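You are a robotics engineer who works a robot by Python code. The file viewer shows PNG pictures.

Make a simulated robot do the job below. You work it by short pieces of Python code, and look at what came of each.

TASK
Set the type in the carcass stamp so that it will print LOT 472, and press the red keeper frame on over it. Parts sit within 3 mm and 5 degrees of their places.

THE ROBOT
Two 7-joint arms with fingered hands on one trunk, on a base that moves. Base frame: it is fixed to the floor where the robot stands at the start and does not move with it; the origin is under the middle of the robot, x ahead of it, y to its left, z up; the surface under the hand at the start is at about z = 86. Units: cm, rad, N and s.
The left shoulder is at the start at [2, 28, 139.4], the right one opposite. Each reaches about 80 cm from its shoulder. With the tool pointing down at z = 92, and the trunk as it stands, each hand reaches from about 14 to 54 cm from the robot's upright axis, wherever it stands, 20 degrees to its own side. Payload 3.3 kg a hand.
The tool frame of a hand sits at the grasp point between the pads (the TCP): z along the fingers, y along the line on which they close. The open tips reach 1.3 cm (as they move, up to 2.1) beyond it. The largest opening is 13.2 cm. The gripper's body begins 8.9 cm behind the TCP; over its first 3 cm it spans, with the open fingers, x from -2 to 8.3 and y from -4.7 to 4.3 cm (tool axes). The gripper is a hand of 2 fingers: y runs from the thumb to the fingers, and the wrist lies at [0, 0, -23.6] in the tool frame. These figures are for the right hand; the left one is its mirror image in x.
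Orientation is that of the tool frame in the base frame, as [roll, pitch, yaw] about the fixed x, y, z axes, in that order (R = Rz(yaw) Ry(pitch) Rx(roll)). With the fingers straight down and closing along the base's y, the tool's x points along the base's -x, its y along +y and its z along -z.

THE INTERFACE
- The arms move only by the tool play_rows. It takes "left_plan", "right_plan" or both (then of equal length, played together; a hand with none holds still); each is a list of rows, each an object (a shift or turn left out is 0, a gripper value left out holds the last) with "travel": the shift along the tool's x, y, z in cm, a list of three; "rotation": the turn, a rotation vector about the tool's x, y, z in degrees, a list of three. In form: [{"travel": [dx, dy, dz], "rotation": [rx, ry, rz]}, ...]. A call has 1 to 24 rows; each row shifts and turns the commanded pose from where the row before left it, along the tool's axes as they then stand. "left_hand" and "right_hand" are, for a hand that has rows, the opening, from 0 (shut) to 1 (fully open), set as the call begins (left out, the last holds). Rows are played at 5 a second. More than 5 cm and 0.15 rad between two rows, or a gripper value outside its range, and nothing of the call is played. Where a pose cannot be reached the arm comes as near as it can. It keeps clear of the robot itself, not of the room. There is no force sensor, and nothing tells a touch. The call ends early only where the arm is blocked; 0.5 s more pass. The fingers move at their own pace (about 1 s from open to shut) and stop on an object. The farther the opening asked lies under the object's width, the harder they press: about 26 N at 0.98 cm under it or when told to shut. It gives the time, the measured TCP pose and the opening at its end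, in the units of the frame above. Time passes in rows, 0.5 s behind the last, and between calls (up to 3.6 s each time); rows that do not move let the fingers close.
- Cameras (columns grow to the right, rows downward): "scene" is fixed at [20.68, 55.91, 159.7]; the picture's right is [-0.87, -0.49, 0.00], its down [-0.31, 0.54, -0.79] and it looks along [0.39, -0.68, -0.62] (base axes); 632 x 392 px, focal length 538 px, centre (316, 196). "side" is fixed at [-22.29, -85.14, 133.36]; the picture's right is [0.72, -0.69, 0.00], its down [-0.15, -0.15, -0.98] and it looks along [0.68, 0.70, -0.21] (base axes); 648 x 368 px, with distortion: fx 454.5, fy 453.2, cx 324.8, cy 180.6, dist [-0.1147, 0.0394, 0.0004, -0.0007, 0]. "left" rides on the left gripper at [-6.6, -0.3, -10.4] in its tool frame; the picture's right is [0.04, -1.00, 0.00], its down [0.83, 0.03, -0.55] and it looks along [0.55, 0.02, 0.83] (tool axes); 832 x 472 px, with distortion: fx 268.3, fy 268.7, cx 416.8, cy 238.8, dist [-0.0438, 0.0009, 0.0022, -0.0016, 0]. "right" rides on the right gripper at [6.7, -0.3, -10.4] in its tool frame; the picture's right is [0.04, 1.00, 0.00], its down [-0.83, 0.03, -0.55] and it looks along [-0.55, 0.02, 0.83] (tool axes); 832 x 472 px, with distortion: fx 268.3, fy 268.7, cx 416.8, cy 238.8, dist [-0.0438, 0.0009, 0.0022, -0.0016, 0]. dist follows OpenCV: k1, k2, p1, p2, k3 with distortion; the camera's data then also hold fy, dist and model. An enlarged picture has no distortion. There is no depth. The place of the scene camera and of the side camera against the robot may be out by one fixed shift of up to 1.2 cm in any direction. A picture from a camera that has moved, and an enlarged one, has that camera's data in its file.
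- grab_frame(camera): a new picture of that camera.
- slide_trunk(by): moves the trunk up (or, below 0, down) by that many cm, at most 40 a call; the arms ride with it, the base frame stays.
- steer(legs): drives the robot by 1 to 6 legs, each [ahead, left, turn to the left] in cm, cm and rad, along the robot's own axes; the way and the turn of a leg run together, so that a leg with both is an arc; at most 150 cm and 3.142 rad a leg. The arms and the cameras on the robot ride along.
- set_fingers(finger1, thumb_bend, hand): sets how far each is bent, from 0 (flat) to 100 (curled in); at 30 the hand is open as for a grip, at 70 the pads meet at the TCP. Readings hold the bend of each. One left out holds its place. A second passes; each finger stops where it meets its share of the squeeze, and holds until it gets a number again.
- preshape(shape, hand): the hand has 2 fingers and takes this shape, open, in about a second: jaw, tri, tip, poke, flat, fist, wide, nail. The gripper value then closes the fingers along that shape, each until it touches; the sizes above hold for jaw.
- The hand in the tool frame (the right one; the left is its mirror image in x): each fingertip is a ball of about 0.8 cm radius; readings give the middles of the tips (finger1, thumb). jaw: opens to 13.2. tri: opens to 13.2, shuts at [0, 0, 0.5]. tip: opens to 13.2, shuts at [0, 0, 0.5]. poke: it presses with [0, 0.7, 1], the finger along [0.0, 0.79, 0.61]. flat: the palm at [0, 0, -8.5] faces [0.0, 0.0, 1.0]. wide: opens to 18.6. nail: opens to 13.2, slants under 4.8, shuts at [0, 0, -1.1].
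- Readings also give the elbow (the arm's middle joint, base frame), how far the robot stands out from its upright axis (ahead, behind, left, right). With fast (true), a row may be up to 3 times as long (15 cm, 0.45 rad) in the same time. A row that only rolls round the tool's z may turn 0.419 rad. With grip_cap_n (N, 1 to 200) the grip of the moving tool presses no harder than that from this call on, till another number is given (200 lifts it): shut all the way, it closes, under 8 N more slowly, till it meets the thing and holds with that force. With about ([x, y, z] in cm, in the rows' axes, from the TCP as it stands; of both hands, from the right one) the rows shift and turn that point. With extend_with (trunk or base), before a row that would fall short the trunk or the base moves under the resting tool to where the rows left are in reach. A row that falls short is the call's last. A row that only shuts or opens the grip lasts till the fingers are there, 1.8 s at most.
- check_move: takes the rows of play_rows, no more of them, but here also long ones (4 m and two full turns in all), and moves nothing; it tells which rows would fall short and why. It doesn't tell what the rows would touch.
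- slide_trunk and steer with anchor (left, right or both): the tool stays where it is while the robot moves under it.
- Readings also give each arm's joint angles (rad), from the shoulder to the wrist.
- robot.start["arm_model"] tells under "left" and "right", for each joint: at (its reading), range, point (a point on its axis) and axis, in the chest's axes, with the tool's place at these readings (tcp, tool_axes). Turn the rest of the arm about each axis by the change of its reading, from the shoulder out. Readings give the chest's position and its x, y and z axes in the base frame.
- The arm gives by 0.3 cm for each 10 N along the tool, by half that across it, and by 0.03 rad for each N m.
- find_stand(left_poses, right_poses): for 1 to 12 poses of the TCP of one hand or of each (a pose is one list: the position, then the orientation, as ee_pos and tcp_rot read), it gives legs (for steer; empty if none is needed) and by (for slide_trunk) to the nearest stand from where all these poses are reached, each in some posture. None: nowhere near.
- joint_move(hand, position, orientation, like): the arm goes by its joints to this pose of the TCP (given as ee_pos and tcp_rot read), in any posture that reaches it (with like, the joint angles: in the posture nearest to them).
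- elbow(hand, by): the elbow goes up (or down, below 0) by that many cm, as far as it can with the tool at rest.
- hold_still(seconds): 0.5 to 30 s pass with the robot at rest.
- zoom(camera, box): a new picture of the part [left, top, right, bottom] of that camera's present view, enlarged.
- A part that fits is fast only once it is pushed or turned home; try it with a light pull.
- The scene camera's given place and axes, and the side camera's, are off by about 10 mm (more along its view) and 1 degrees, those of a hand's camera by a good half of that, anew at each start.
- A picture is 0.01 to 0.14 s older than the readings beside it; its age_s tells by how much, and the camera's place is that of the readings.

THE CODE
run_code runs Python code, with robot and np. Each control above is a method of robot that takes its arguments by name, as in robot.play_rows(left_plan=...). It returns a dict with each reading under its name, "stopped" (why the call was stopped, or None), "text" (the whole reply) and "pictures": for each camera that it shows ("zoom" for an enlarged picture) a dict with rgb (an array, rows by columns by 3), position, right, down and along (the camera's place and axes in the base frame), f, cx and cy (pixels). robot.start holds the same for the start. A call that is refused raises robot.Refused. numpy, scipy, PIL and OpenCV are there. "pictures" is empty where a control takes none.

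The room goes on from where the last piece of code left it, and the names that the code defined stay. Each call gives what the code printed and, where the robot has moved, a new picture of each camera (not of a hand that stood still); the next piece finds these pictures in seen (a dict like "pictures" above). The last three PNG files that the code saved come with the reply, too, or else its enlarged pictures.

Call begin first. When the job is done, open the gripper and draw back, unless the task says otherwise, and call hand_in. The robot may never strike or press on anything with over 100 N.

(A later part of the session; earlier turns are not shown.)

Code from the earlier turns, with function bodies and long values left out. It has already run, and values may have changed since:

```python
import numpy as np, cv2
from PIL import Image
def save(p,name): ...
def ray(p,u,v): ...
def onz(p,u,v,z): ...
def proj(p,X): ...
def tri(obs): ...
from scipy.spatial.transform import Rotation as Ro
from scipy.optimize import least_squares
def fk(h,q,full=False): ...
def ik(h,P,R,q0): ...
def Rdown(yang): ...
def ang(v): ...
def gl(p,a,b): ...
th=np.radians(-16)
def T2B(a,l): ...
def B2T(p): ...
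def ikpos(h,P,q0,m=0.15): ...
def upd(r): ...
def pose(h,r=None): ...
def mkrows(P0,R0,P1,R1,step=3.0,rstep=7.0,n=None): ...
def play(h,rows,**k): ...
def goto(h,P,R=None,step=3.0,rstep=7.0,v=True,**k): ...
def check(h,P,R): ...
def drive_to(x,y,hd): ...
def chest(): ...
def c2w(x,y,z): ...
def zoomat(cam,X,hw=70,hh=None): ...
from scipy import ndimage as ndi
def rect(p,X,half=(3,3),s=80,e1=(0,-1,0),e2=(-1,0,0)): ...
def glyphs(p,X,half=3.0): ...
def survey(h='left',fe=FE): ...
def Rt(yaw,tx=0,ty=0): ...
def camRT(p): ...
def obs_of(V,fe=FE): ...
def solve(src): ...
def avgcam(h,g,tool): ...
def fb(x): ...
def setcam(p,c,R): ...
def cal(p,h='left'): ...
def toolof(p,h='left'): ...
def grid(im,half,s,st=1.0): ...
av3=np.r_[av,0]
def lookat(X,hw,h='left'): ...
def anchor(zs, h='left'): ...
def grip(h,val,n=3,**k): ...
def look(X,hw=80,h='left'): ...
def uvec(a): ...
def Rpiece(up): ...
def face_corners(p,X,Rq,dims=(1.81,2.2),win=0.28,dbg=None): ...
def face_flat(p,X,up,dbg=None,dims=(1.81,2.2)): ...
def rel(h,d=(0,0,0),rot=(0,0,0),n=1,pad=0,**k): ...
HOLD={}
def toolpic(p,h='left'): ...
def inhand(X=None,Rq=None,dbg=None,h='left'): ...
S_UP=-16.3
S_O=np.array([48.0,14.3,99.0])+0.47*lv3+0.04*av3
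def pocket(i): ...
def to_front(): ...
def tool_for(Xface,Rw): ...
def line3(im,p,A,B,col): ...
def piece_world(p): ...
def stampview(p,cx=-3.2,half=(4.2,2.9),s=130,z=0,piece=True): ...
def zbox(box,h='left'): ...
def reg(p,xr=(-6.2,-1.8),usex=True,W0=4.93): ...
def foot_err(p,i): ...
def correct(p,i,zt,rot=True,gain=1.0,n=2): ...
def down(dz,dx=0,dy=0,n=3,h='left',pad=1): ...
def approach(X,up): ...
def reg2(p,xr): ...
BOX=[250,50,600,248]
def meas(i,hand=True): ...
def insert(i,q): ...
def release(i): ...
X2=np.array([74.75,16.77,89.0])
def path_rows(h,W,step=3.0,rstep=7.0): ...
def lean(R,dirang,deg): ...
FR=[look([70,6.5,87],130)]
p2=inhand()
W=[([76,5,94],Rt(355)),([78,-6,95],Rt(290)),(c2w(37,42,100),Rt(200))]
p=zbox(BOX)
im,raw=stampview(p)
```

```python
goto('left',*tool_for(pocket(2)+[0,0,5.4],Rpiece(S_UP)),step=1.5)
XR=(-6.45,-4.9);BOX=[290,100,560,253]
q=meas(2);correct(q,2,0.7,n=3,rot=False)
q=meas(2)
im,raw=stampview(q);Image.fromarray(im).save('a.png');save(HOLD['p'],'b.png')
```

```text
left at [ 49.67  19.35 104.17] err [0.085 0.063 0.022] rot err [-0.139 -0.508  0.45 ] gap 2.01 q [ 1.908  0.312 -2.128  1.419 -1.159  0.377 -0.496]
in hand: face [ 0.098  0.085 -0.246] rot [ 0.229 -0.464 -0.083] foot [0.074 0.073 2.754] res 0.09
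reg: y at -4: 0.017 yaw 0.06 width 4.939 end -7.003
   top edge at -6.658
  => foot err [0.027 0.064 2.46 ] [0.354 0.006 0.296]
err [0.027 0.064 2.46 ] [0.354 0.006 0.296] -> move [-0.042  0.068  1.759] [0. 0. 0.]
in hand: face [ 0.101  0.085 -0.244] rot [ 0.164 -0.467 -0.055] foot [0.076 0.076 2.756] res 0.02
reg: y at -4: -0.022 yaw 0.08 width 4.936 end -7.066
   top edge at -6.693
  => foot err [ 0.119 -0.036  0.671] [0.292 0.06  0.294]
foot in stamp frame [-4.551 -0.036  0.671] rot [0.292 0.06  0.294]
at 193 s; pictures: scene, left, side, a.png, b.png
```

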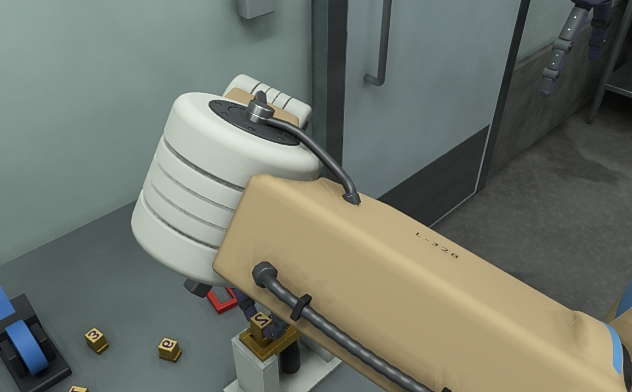

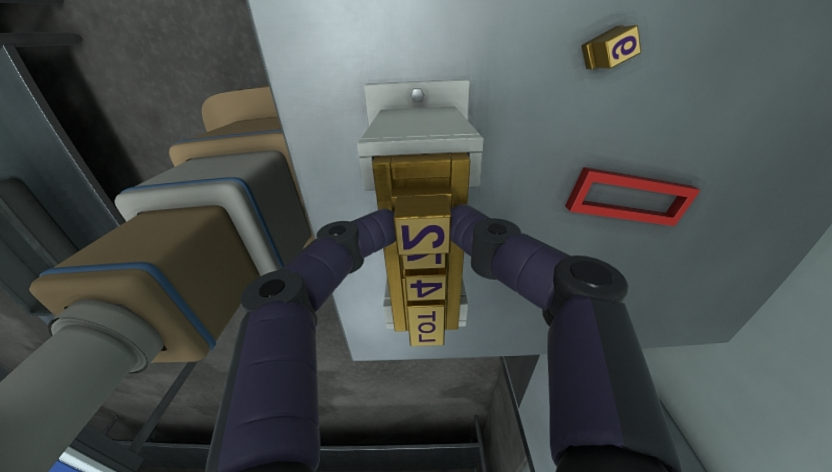

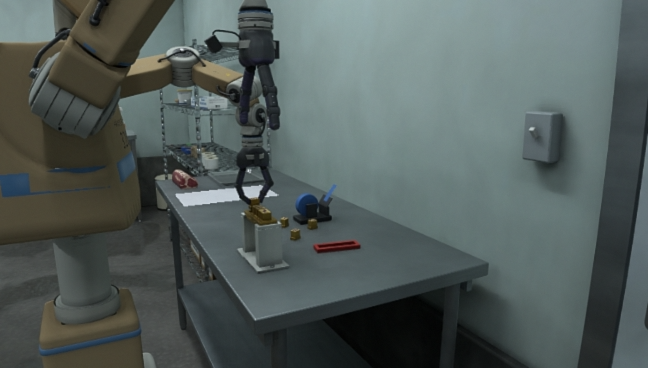

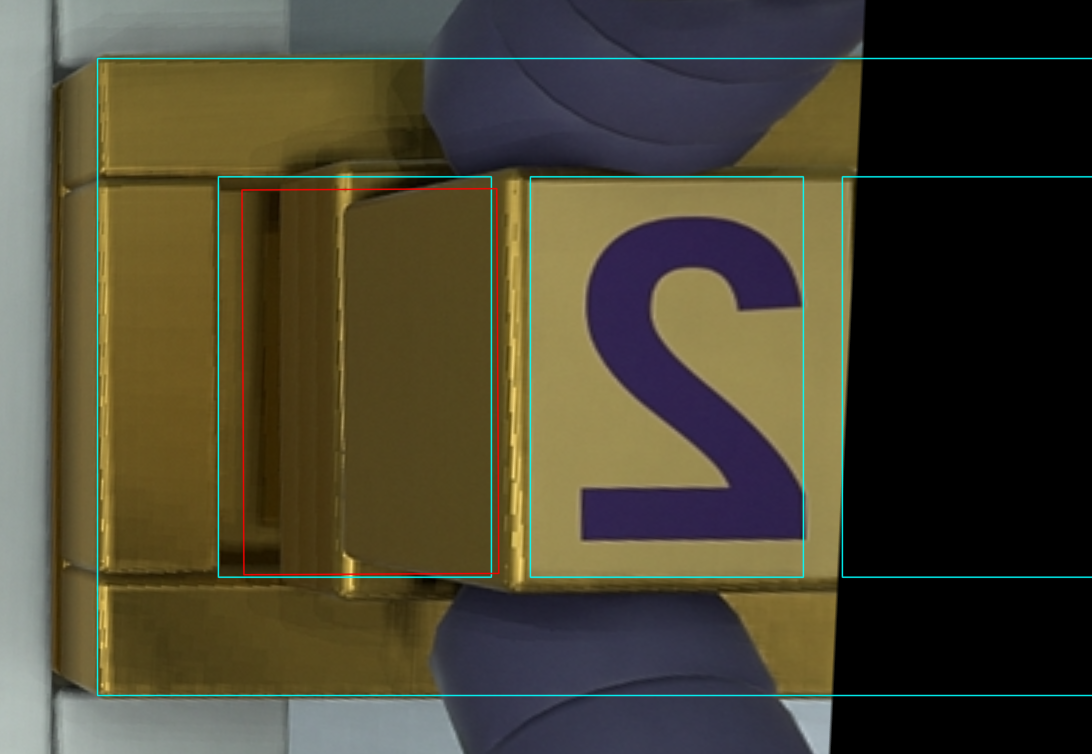

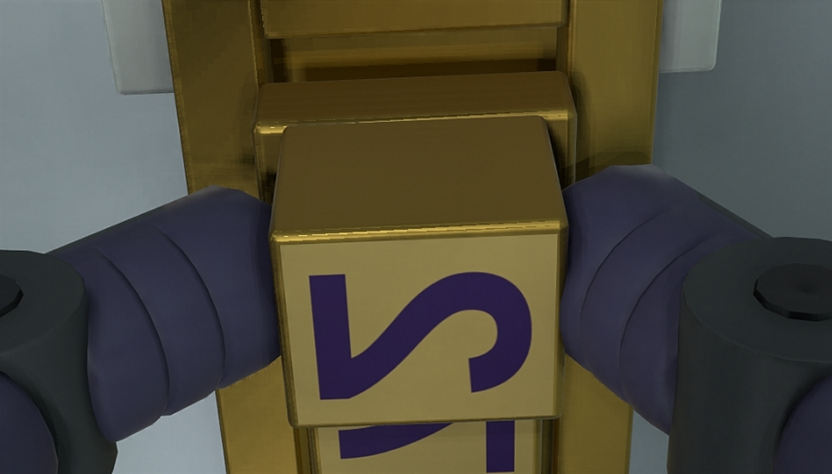

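```python
ok=False
for it in range(6):
    e,rv=foot_err(q,2)
    if it>0 and max(abs(e[0]),abs(e[1]))<0.03 and abs(rv[2])<0.01: ok=True;break
    correct(q,2,0.3,rot=abs(rv[2])>0.008,n=1)
    q=meas(2,False)
if ok: q=insert(2,q)
```

```text
err [ 0.119 -0.036  0.671] [0.292 0.06  0.294] -> move [-0.122 -0.036  0.37 ] [0. 0. 0.]
reg: y at -4: 0.081 yaw 0.00 width 4.918 end -7.056
   top edge at -6.666
  => foot err [-0.062 -0.028  0.229] [0.282 0.026 0.337]
err [-0.062 -0.028  0.229] [0.282 0.026 0.337] -> move [ 0.063 -0.027 -0.07 ] [0. 0. 0.]
reg: y at -4: 0.021 yaw -0.02 width 4.955 end -6.986
   top edge at -6.591
  => foot err [0.004 0.053 0.292] [ 0.26  -0.019  0.315]
err [0.004 0.053 0.292] [ 0.26  -0.019  0.315] -> move [-0.004  0.052 -0.008] [0. 0. 0.]
reg: y at -4: 0.013 yaw 0.01 width 4.929 end -7.066
   top edge at -6.677
  => foot err [-0.034  0.009  0.326] [0.362 0.013 0.332]
err [-0.034  0.009  0.326] [0.362 0.013 0.332] -> move [0.034 0.01  0.026] [0. 0. 0.]
reg: y at -4: 0.008 yaw 0.04 width 4.932 end -7.060
   top edge at -6.672
  => foot err [-0.021  0.029  0.353] [0.36  0.016 0.304]
in hand: face [ 0.104  0.084 -0.24 ] rot [ 0.05  -0.496 -0.027] foot [0.078 0.082 2.76 ] res 0.08
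reg: y at -4: -0.064 yaw 0.02 width 4.906 end -7.006
   top edge at -6.619
  => foot err [ 0.061 -0.084 -0.261] [0.14  0.024 0.291]
in hand: face [ 0.099  0.083 -0.245] rot [-0.22  -0.301  0.14 ] foot [0.083 0.095 2.755] res 0.14
reg: y at -4: 0.037 yaw 0.02 width 4.921 end -7.007
   top edge at -6.605
  => foot err [ 0.063  0.029 -0.671] [-0.126 -0.164  0.073]
in hand: face [ 0.098  0.077 -0.25 ] rot [-0.217 -0.383  0.073] foot [0.077 0.088 2.75 ] res 0.13
reg: y at -4: -0.053 yaw 0.04 width 4.942 end -7.092
   top edge at -6.671
  => foot err [ 0.02   0.006 -0.997] [-0.138 -0.089  0.207]
at 198 s; pictures: scene, left, side, a.png
```

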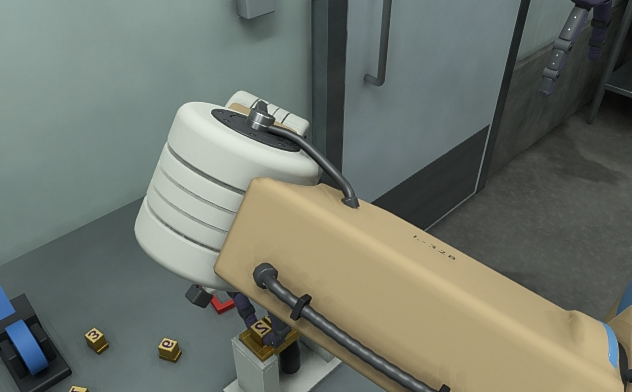

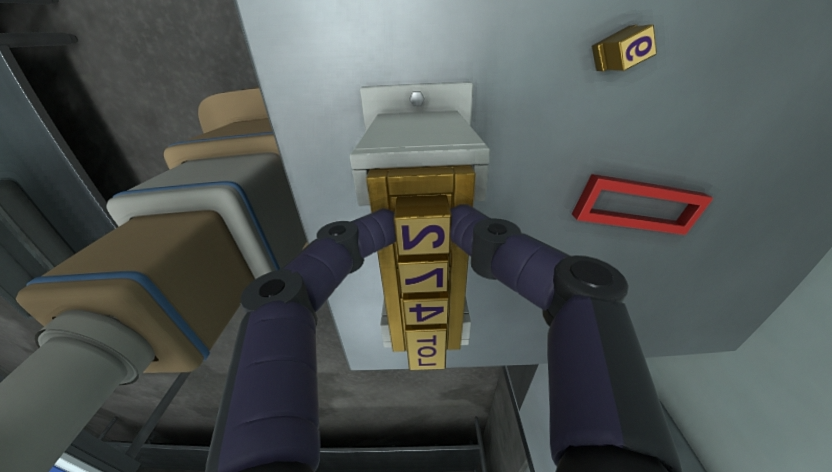

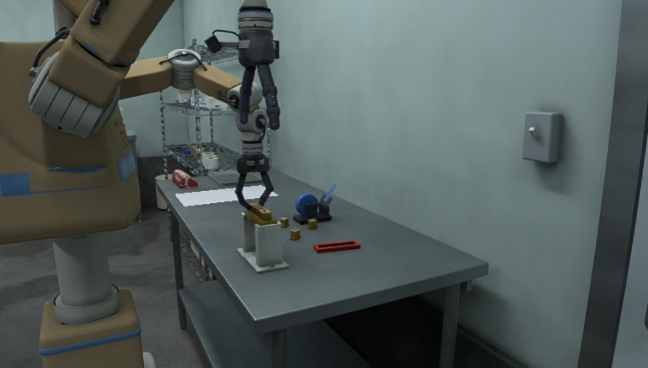

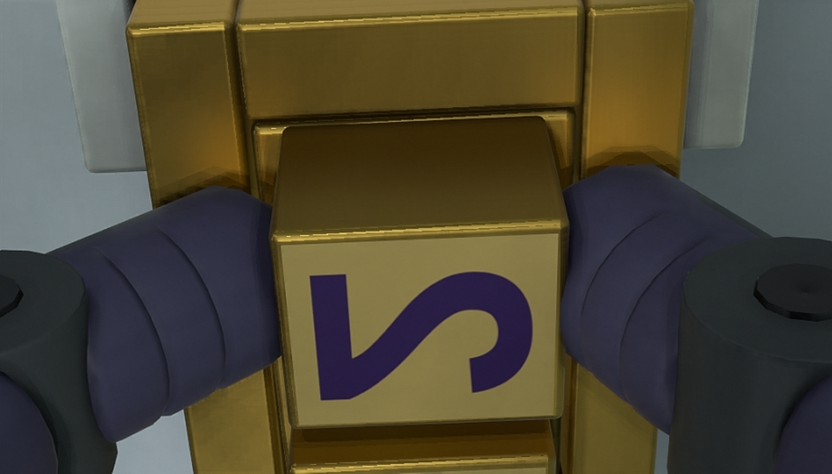

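```python
release(2)
goto('left',S_O+[0,0,9]+4*av3,Rt(254))
p=look(S_O+[0,0,1],130);TY=p
im,raw=stampview(p,0,(7.3,3.0),85,z=2,piece=False);Image.fromarray(grid(raw,(7.3,3.0),85)).save('b.png')
FC=np.array([69.7,6.4,87.2]);FA=-24
ims=[grid(rect(f,FC,(8,3.5),75,uvec(FA),uvec(FA-90))[0],(8,3.5),75) for f in FR]
Image.fromarray(np.vstack(ims)).save('c.png')
```

```text
gap 3.0 [[-0.09, 2.25, 0.52], [0.01, -2.32, 0.5]] [62.0, 61.0]
gap 4.86 [[-0.06, 3.27, 0.5], [0.02, -3.18, 0.47]] [56.0, 56.0]
face centre [ 49.476  19.156 101.   ] up -16.15 -16.13 dims 1.809 2.208
[0.065 0.016 2.   ]
left at [ 51.92  13.58 107.74] err [-0.093 -0.058 -0.26 ] rot err [ 0.19   0.124 -0.043] gap 4.86 q [ 1.887  0.054 -2.089  0.983 -1.323  0.531  0.888]
at 206 s; pictures: scene, left, side, a.png, b.png, c.png
```

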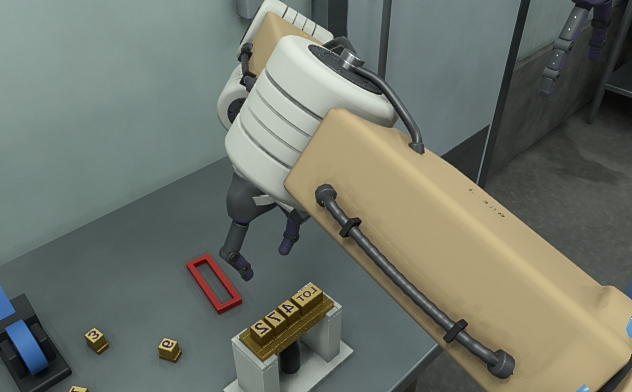

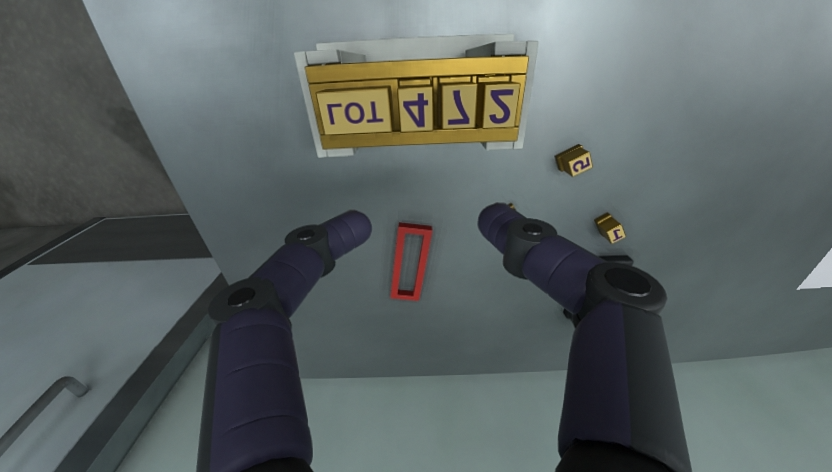

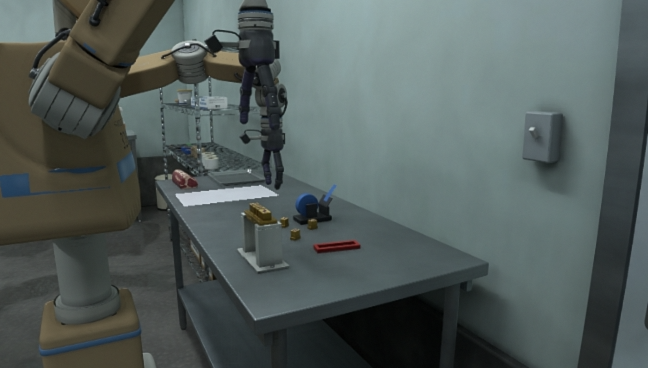

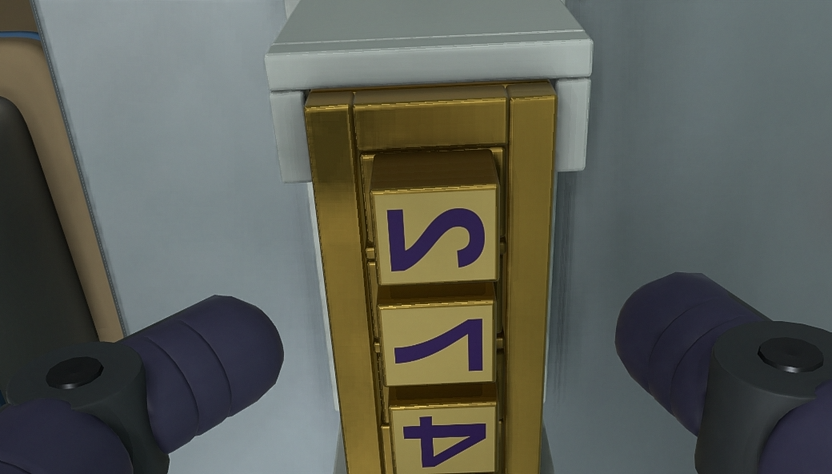

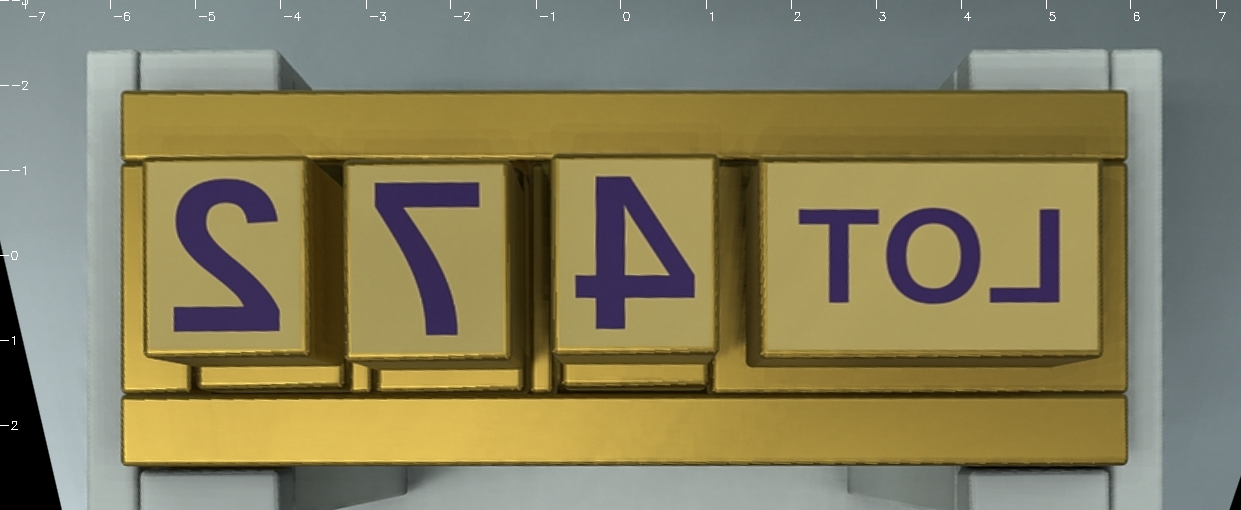

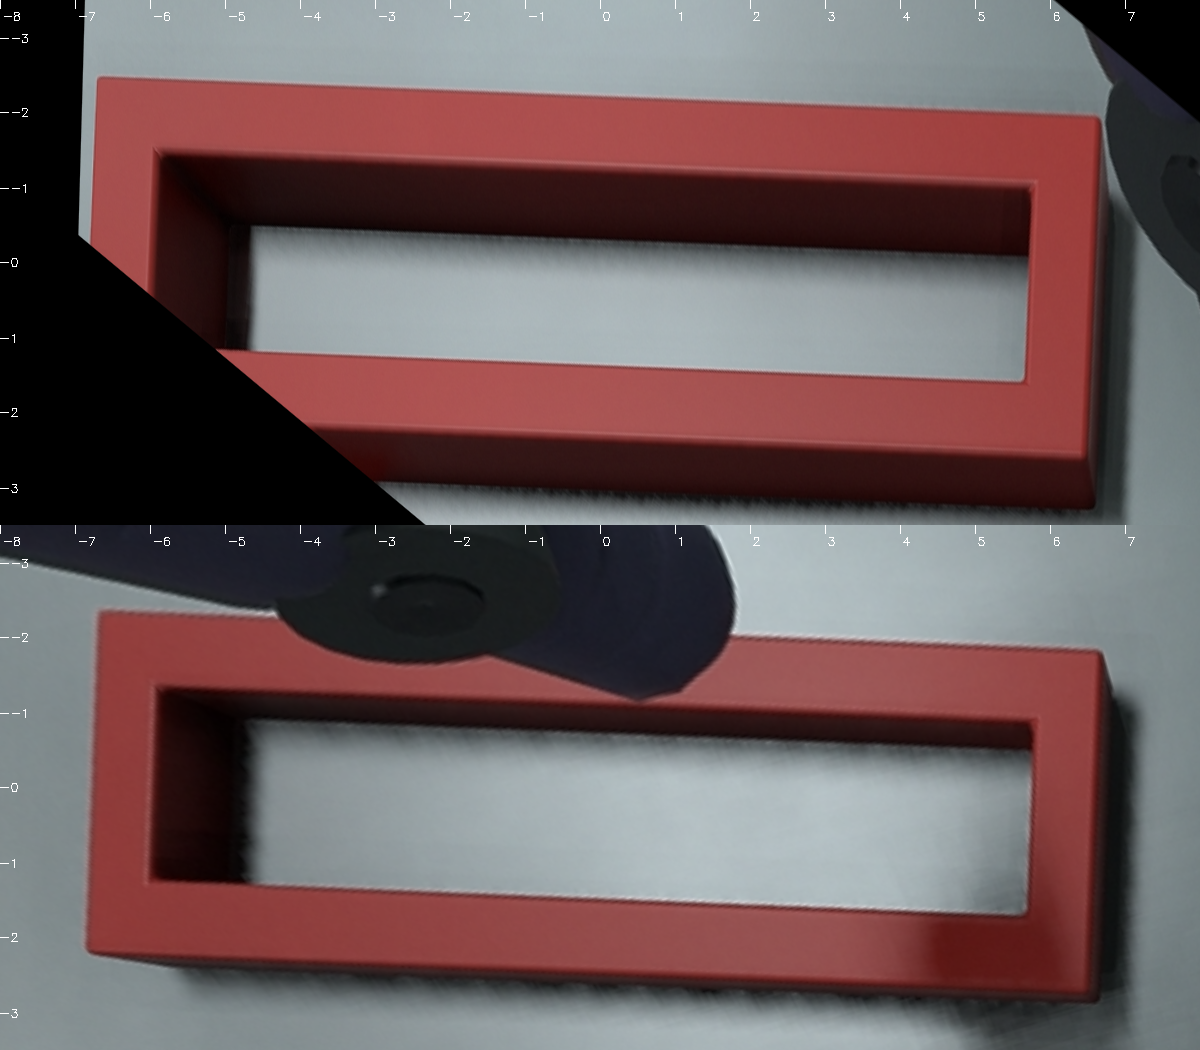

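```python
goto('left',c2w(38,38,111),Rt(225))
grip('left',0.55)
drive_to(*T2B(-31.5,-31.5),th);drive_to(*T2B(4,-30.5),th)
upd(robot.slide_trunk(by=-5))
FC=np.array([69.7,6.4,87.2])-0.05*uvec(-24)+0.2*uvec(-114);FA=-26.3
P,R=pose('left');goto('left',[P[0],P[1],96],R)
W=[(FC+[0,0,6],Rt(FA+270)),(FC+[0,0,0.2],Rt(FA+270))]
t=robot.check_move(left_plan=path_rows('left',W,5,12))['text'];print(t)
if t.startswith('every'):
    goto('left',*W[0],step=2)
    FR=[zbox([200,0,640,250])]
    Image.fromarray(grid(rect(FR[0],FC,(8,3.5),80,uvec(FA),uvec(FA-90))[0],(8,3.5),80)).save('a.png')
```

```text
left at [ 46.32  37.25 110.88] err [ 0.025  0.315 -0.12 ] rot err [-0.348  0.267  0.137] gap 4.86 q [ 2.203  0.864 -2.178  1.794 -1.375  0.361  0.316]
gap 7.15 [[0.06, 4.44, 0.54], [0.0, -4.48, 0.47]] [48.0, 48.0]
base [-12.14, -33.25, -0.292] [-31.904 -30.735]
base [23.09, -42.66, -0.278] [  4.555 -30.069]
left at [ 69.95 -16.13  95.97] err [-0.11 -0.15 -0.03] rot err [0.041 0.04  0.   ] gap 7.15 q [ 1.906  0.897 -2.143  1.773 -1.218  0.138  0.316]
every row is in reach
left fingertips at the last pose, as now bent (base frame): [[67.7, 2.2, 87.0], [71.7, 10.2, 87.0]]
left at [69.79  6.16 93.14] err [ 0.217 -0.078 -0.06 ] rot err [-0.211  0.168  0.059] gap 7.15 q [ 1.895  1.292 -2.222  1.33  -1.251  0.169 -0.148]
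at 223 s; pictures: scene, right, left, side, a.png
```

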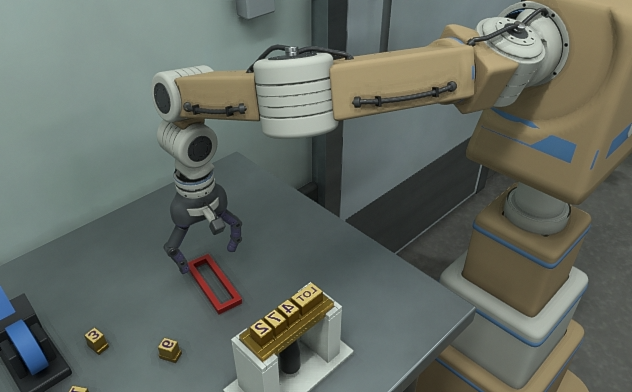

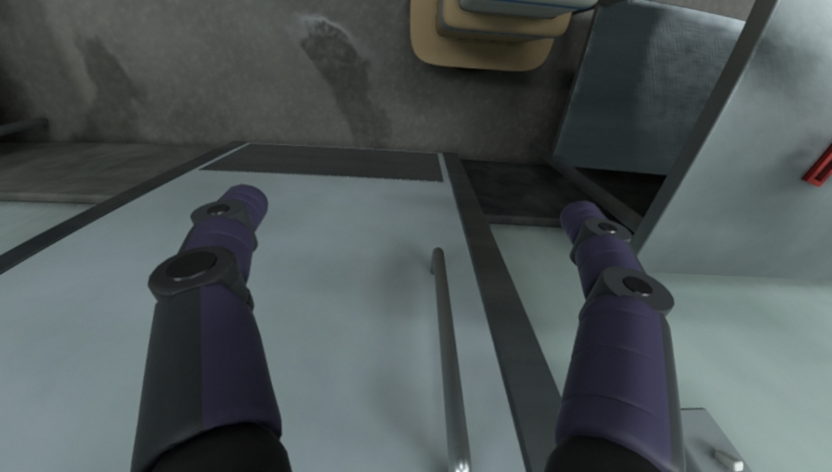

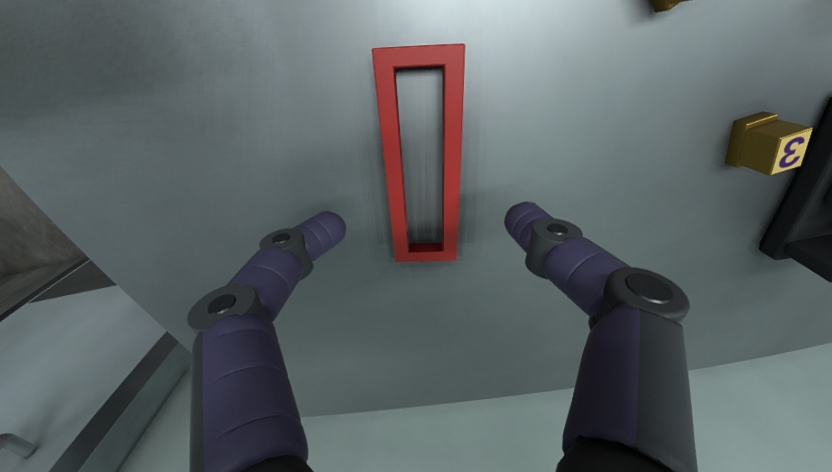

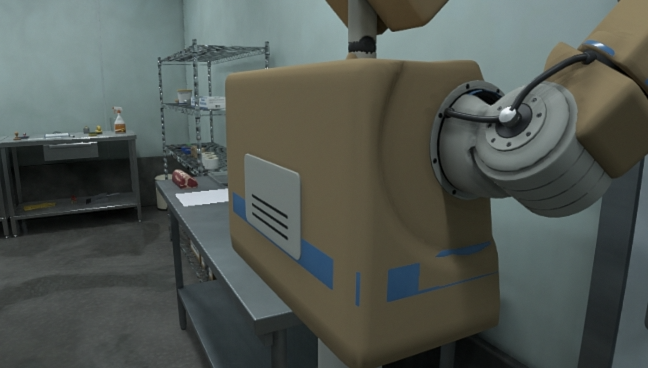

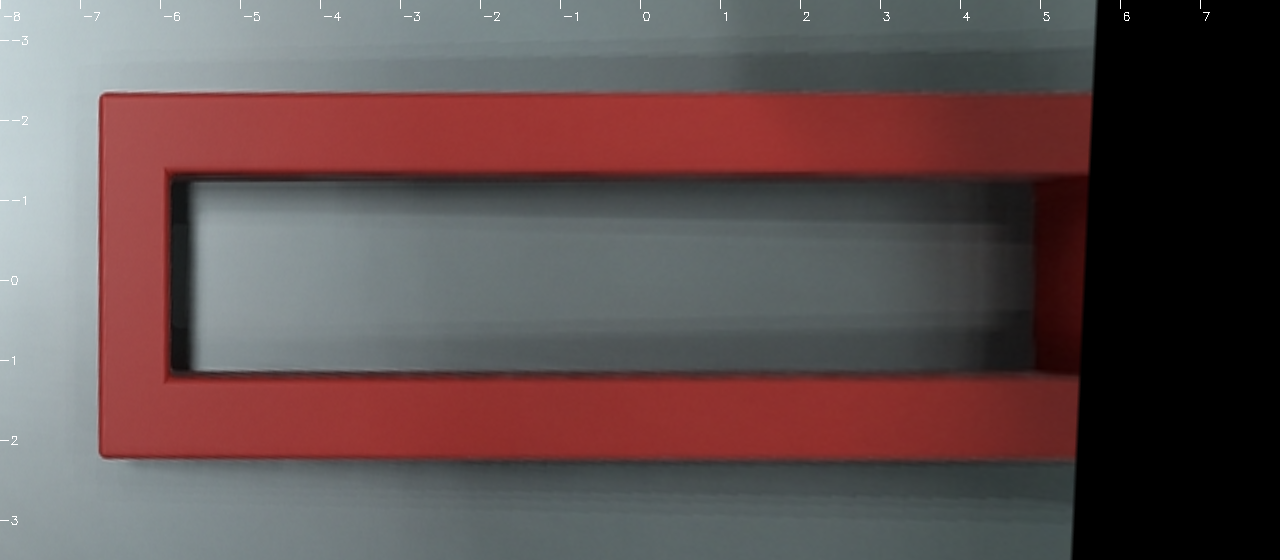

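```python
def redness(rgb):
    f=cv2.GaussianBlur(rgb.astype(np.float32),(0,0),1.0);return (f[...,0]-f[...,1])/(f[...,0]+f[...,1]+8)
def edge_obs(pics,pts,nrm,X,R,score,thr,win):
    O=[]
    for p in pics:
        sc_=score(p['rgb']);H,Wd=sc_.shape
        for k,(a,n) in enumerate(zip(pts,nrm)):
            t=np.linspace(-win,win,81);Wp=X+(a+t[:,None]*n)@R.T;uv=proj(p,Wp)
            if uv.min()<2 or uv[:,0].max()>Wd-3 or uv[:,1].max()>H-3: continue
            v=ndi.map_coordinates(sc_,[uv[:,1]-.5,uv[:,0]-.5],order=1)
            hi=np.median(v[:12]);lo=np.median(v[-12:])
            if hi<thr or hi-lo<thr*0.6: continue
            m=(hi+lo)/2;j=np.nonzero(v>m)[0][-1]
            if j>=80: continue
            fr=(v[j]-m)/(v[j]-v[j+1]);O.append((p,k,uv[j]+fr*(uv[j+1]-uv[j])))
    return O
def fit_model(pics,pts,nrm,X,R,score,thr,wins=(0.45,0.25),free=None,prior=None):
    for win in wins:
        O=edge_obs(pics,pts,nrm,X,R,score,thr,win)
        rays=[ray(p,*uv) for p,k,uv in O];o=np.array([r_[0] for r_ in rays]);d=np.array([r_[1] for r_ in rays]);K=[k for _,k,_ in O]
        def f(x):
            Rn=Ro.from_rotvec(x[3:]).as_matrix()@R;Xn=X+x[:3]
            ol=(o-Xn)@Rn;dl=d@Rn;tt=(pts[K,2]-ol[:,2])/dl[:,2];hit=ol+dl*tt[:,None]
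            res=((hit-pts[K])*nrm[K]).sum(1)
            return np.r_[res,x*(prior if prior is not None else 1e-4)]
        s=least_squares(f,np.zeros(6),loss='soft_l1',f_scale=0.02);X=X+s.x[:3];R=Ro.from_rotvec(s.x[3:]).as_matrix()@R
    return X,R,len(O),float(np.median(np.abs(s.fun[:-6])))
def rect_model(L,Wd,skip=0):
    pts=[];nrm=[]
    for x in np.arange(-L+.3,L-.29,0.25):
        if abs(x)<skip: continue
        for sg in(1,-1): pts.append([x,sg*Wd,0]);nrm.append([0,sg,0])
    for y in np.arange(-Wd+.3,Wd-.29,0.15):
        for sg in(1,-1): pts.append([sg*L,y,0]);nrm.append([sg,0,0])
    return np.array(pts,float),np.array(nrm,float)
def zpics(boxes): return [zbox(b) for b in boxes]
pics=zpics([[300,20,540,156],[320,160,530,279]])
Rf=Rpiece(FA+90)
# size at the known height
for L,Wd in [(6.68,2.275),(6.7,2.28),(6.66,2.27),(6.7,2.26)]:
    pts,nrm=rect_model(L,Wd);X,R,n,res=fit_model(pics,pts,nrm,FC,Rf,redness,0.2);print(L,Wd,X,np.degrees(Ro.from_matrix(Rf.T@R).as_rotvec()),n,res)
```

```text
6.68 2.275 [69.519  6.311 87.281] [ 0.169  0.628 -0.044] 156 0.0033760358481842445
6.7 2.28 [69.535  6.303 87.243] [ 0.171  0.709 -0.044] 156 0.00369062027397149
6.66 2.27 [69.502  6.319 87.319] [ 0.165  0.549 -0.046] 154 0.0032100580218257235
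6.7 2.26 [69.541  6.299 87.344] [ 0.172  1.6   -0.043] 156 0.007206754286018802
at 223 s; pictures: 419_zoom.png, 420_zoom.png
```

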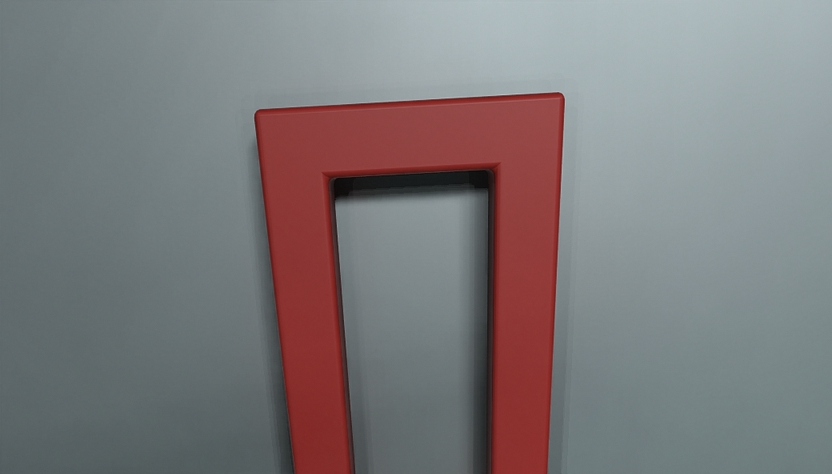

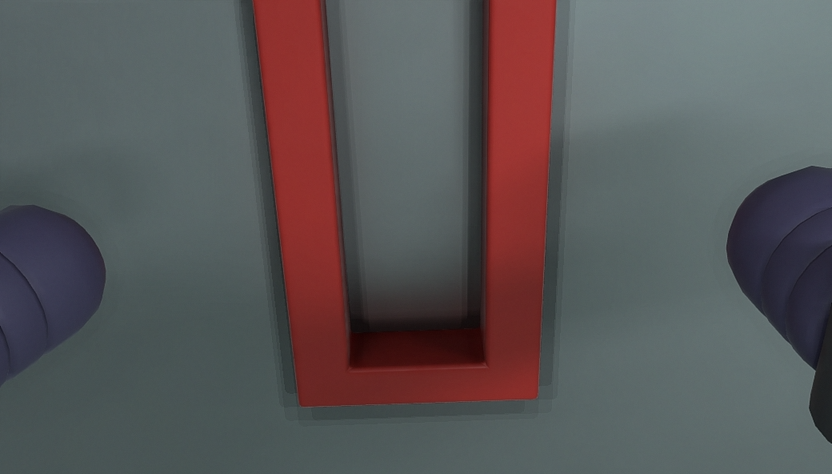

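```python
FP,FN=rect_model(6.66,2.283,skip=0)
X,R,n,res=fit_model(pics,FP,FN,FC,Rf,redness,0.2);print(X,np.degrees(Ro.from_matrix(Rf.T@R).as_rotvec()))
fa=ang(R[:,0]);FCt=np.array([X[0],X[1],87.2])
grip('left',0.48)
goto('left',FCt+[0,0,2.0],Rt(fa+270),step=1.5)
goto('left',FCt+[0,0,0.45],Rt(fa+270),step=0.8)
FB=[[290,5,560,158],[300,205,550,347]]
FP2,FN2=rect_model(6.66,2.283,skip=2.6)
def frame_inhand(X=None,R=None):
    X=HOLD.get('X',np.array([0,0,.4])) if X is None else X;R=HOLD.get('R',np.diag([1.,-1,-1])) if R is None else R
    ps=[toolpic(robot.zoom(camera='left',box=b)['pictures']['zoom']) for b in FB]
    X,R,n,res=fit_model(ps,FP2,FN2,X,R,redness,0.3,wins=(0.45,0.25,0.2))
    print('frame in hand',X,'rot',np.degrees(Ro.from_matrix(R@np.diag([1.,-1,-1])).as_rotvec()),n,round(res,4))
    HOLD.update(X=X,R=R,ps=ps);return ps
HOLD.clear();ps=frame_inhand();save(ps[0],'a.png');save(ps[1],'b.png')
```

```text
[69.499  6.321 87.254] [ 0.156 -0.037 -0.048]
gap 6.22 [[-0.01, 3.93, 0.55], [0.01, -4.01, 0.45]] [51.0, 51.0]
left at [69.47  6.17 89.39] err [-0.029 -0.151  0.19 ] rot err [-0.005 -0.062 -0.065] gap 6.25 q [ 1.761  1.276 -2.227  1.318 -1.108  0.166 -0.122]
left at [69.49  6.63 87.56] err [-0.009  0.309 -0.09 ] rot err [-0.005 -0.062 -0.065] gap 6.25 q [ 1.691  1.255 -2.231  1.279 -1.04   0.183 -0.124]
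frame in hand [0.141 0.205 0.347] rot [ 0.092  0.11  -0.012] 109 0.0017
at 226 s; pictures: scene, left, side, a.png, b.png
```

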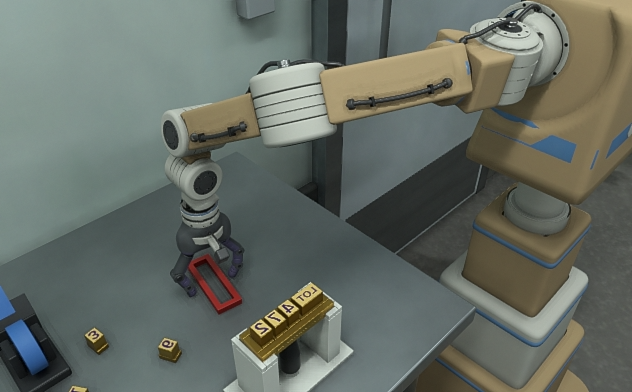

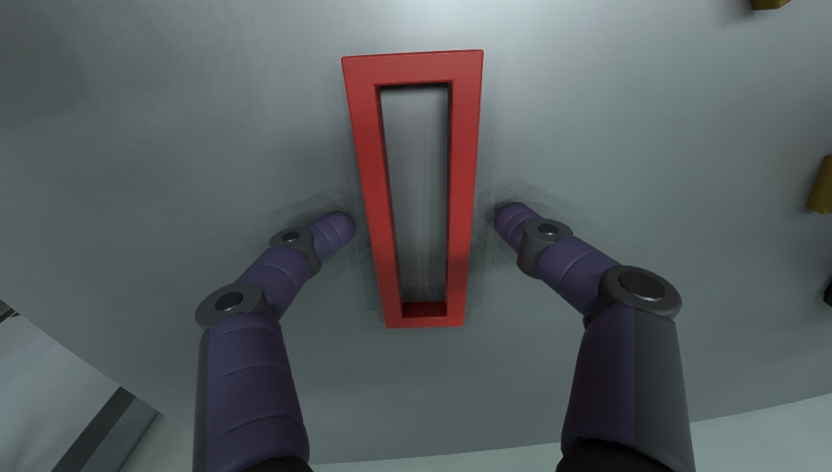

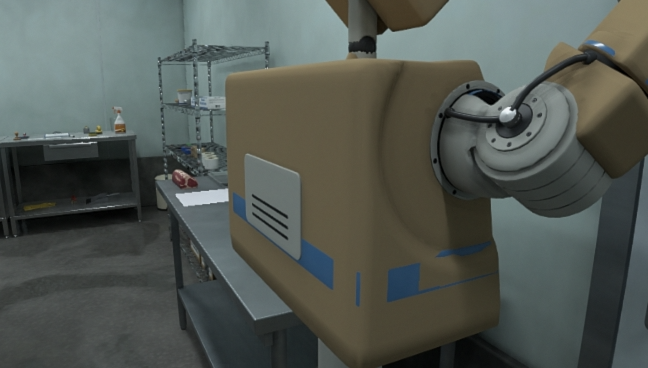

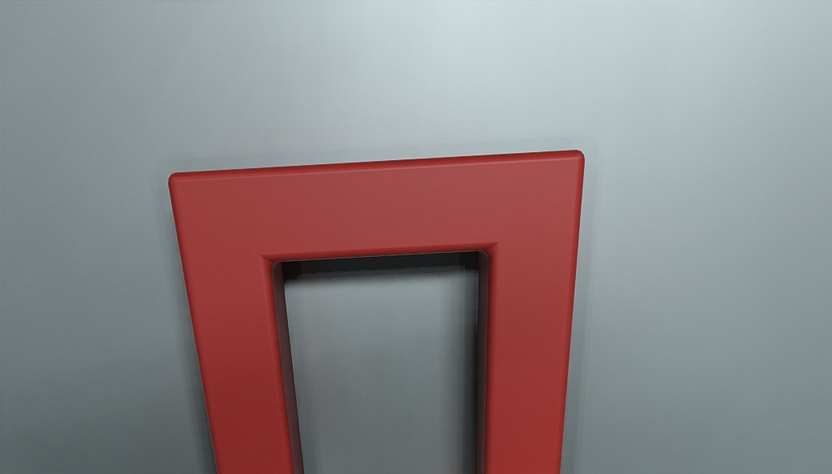

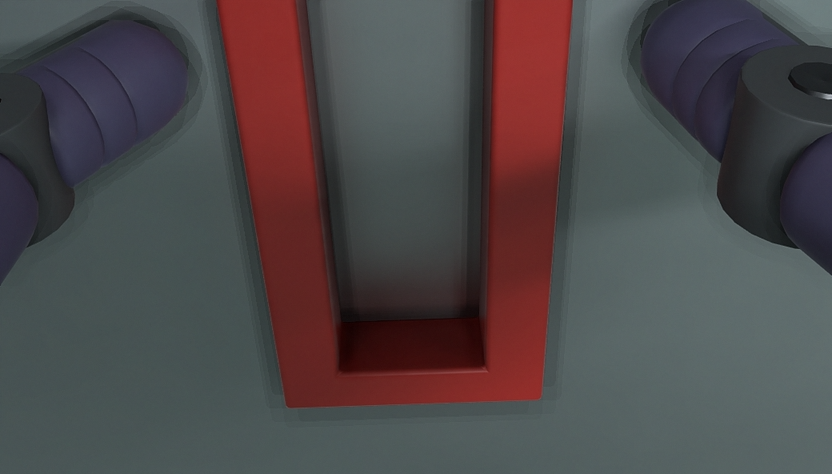

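```python
rel('left',(0.14,0.22,0.24),pad=1)
frame_inhand(np.array([0,0,.1]))
grip('left',0.39,n=3);grip('left',0.0,n=6,grip_cap_n=20)
frame_inhand()
rel('left',(0,0,-3),n=5)
ps=frame_inhand();save(ps[1],'b.png');save(zoomat('scene',pose('left')[0],60),'a.png')
```

```text
frame in hand [-0.051 -0.075  0.186] rot [ 0.157  0.056 -0.023] 111 0.0017
gap 5.32 [[0.06, 3.39, 0.38], [0.04, -3.53, 0.48]] [54.0, 54.0]
gap 4.15 [[-0.04, 3.03, 0.5], [-0.02, -2.54, 0.36]] [57.0, 59.0]
frame in hand [-0.106  0.202  0.158] rot [0.418 0.126 0.24 ] 111 0.0017
frame in hand [-0.107  0.196  0.164] rot [0.48  0.145 0.233] 111 0.0021
at 232 s; pictures: scene, left, side, b.png, a.png
```

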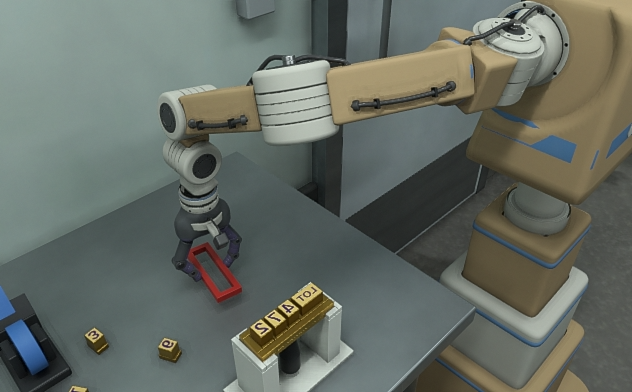

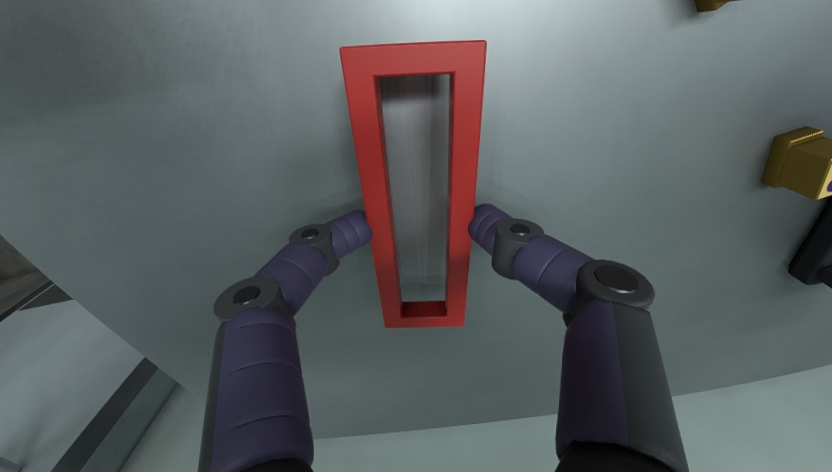

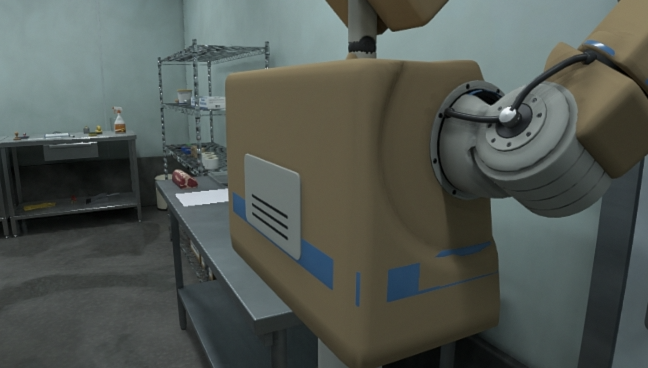

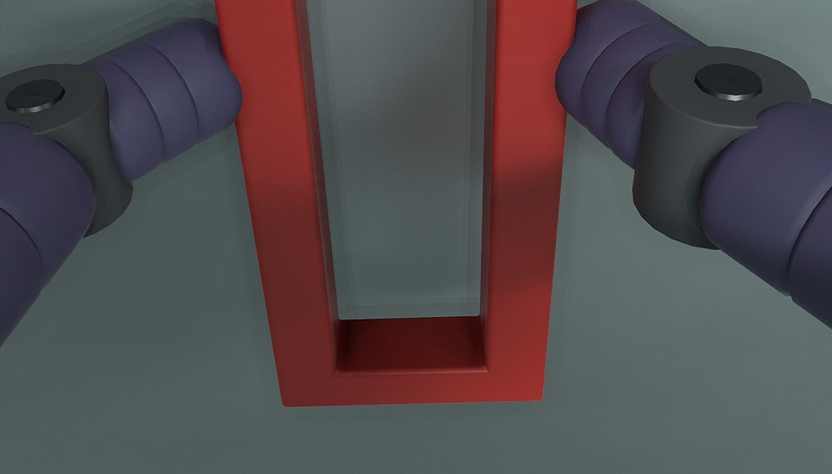

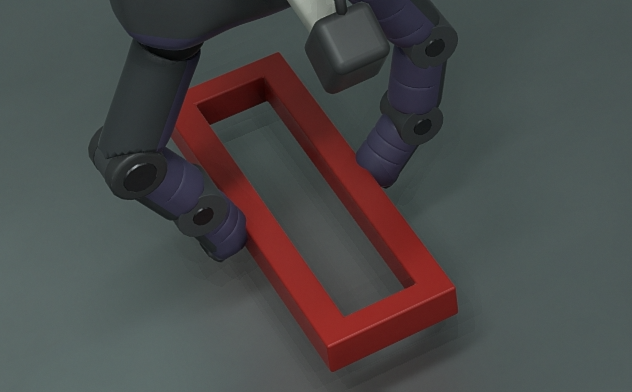

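```python
P,R=pose('left');goto('left',[P[0],P[1],94.5],R,step=1.5)
goto('left',c2w(38,40,99),Rt(200),step=2,rstep=5)
upd(robot.slide_trunk(by=5))
goto('left',c2w(38,38,110),Rt(175),step=2,rstep=5)
assert pose('left')[0][2]>109
frame_inhand()
drive_to(*T2B(-31.5,-31.5),th);drive_to(*T2B(-31,12),th)
frame_inhand()
Rs=Rpiece(S_UP)
goto('left',*tool_for(S_O+[0,0,9],Rs),step=2,rstep=5)
goto('left',*tool_for(S_O+[0,0,4.4],Rs),step=1.2)
ps=frame_inhand();save(ps[0],'a.png');save(ps[1],'b.png');save(zoomat('side',S_O+[0,0,2],50),'c.png')
```

```text
left at [69.59  6.33 94.52] err [0.13 0.01 0.02] rot err [0. 0. 0.] gap 4.14 q [ 1.908  1.321 -2.155  1.353 -1.321  0.133 -0.161]
left at [ 70.79 -14.53  98.92] err [ 0.212  0.084 -0.08 ] rot err [0.311 0.15  0.042] gap 4.14 q [ 1.974  0.929 -2.096  1.751 -1.332  0.188 -0.162]
left at [ 69.9  -16.56 109.84] err [-0.129 -0.023 -0.16 ] rot err [-0.174 -0.019  0.061] gap 4.14 q [ 2.182  0.855 -2.19   1.817 -1.339  0.335 -0.503]
frame in hand [-0.092  0.194  0.172] rot [0.127 0.263 0.262] 111 0.0033
base [-11.75, -33.97, -0.28] [-31.331 -31.319]
base [0.32, 7.46, -0.277] [-31.148  11.833]
frame in hand [-0.092  0.199  0.17 ] rot [0.656 0.235 0.207] 111 0.0052
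left at [ 48.34  14.72 107.8 ] err [ 0.005  0.124 -0.367] rot err [-0.264  0.145 -0.017] gap 4.1 q [ 1.991  0.291 -2.089  1.482 -1.22   0.438 -0.414]
left at [ 48.19  14.83 103.72] err [-0.145  0.234  0.153] rot err [ 0.168 -0.218  0.039] gap 4.1 q [ 1.901  0.293 -2.105  1.487 -1.168  0.347 -0.394]
frame in hand [-0.097  0.186  0.182] rot [0.402 0.303 0.221] 111 0.0026
at 249 s; pictures: scene, right, left, side, a.png, b.png, c.png
```

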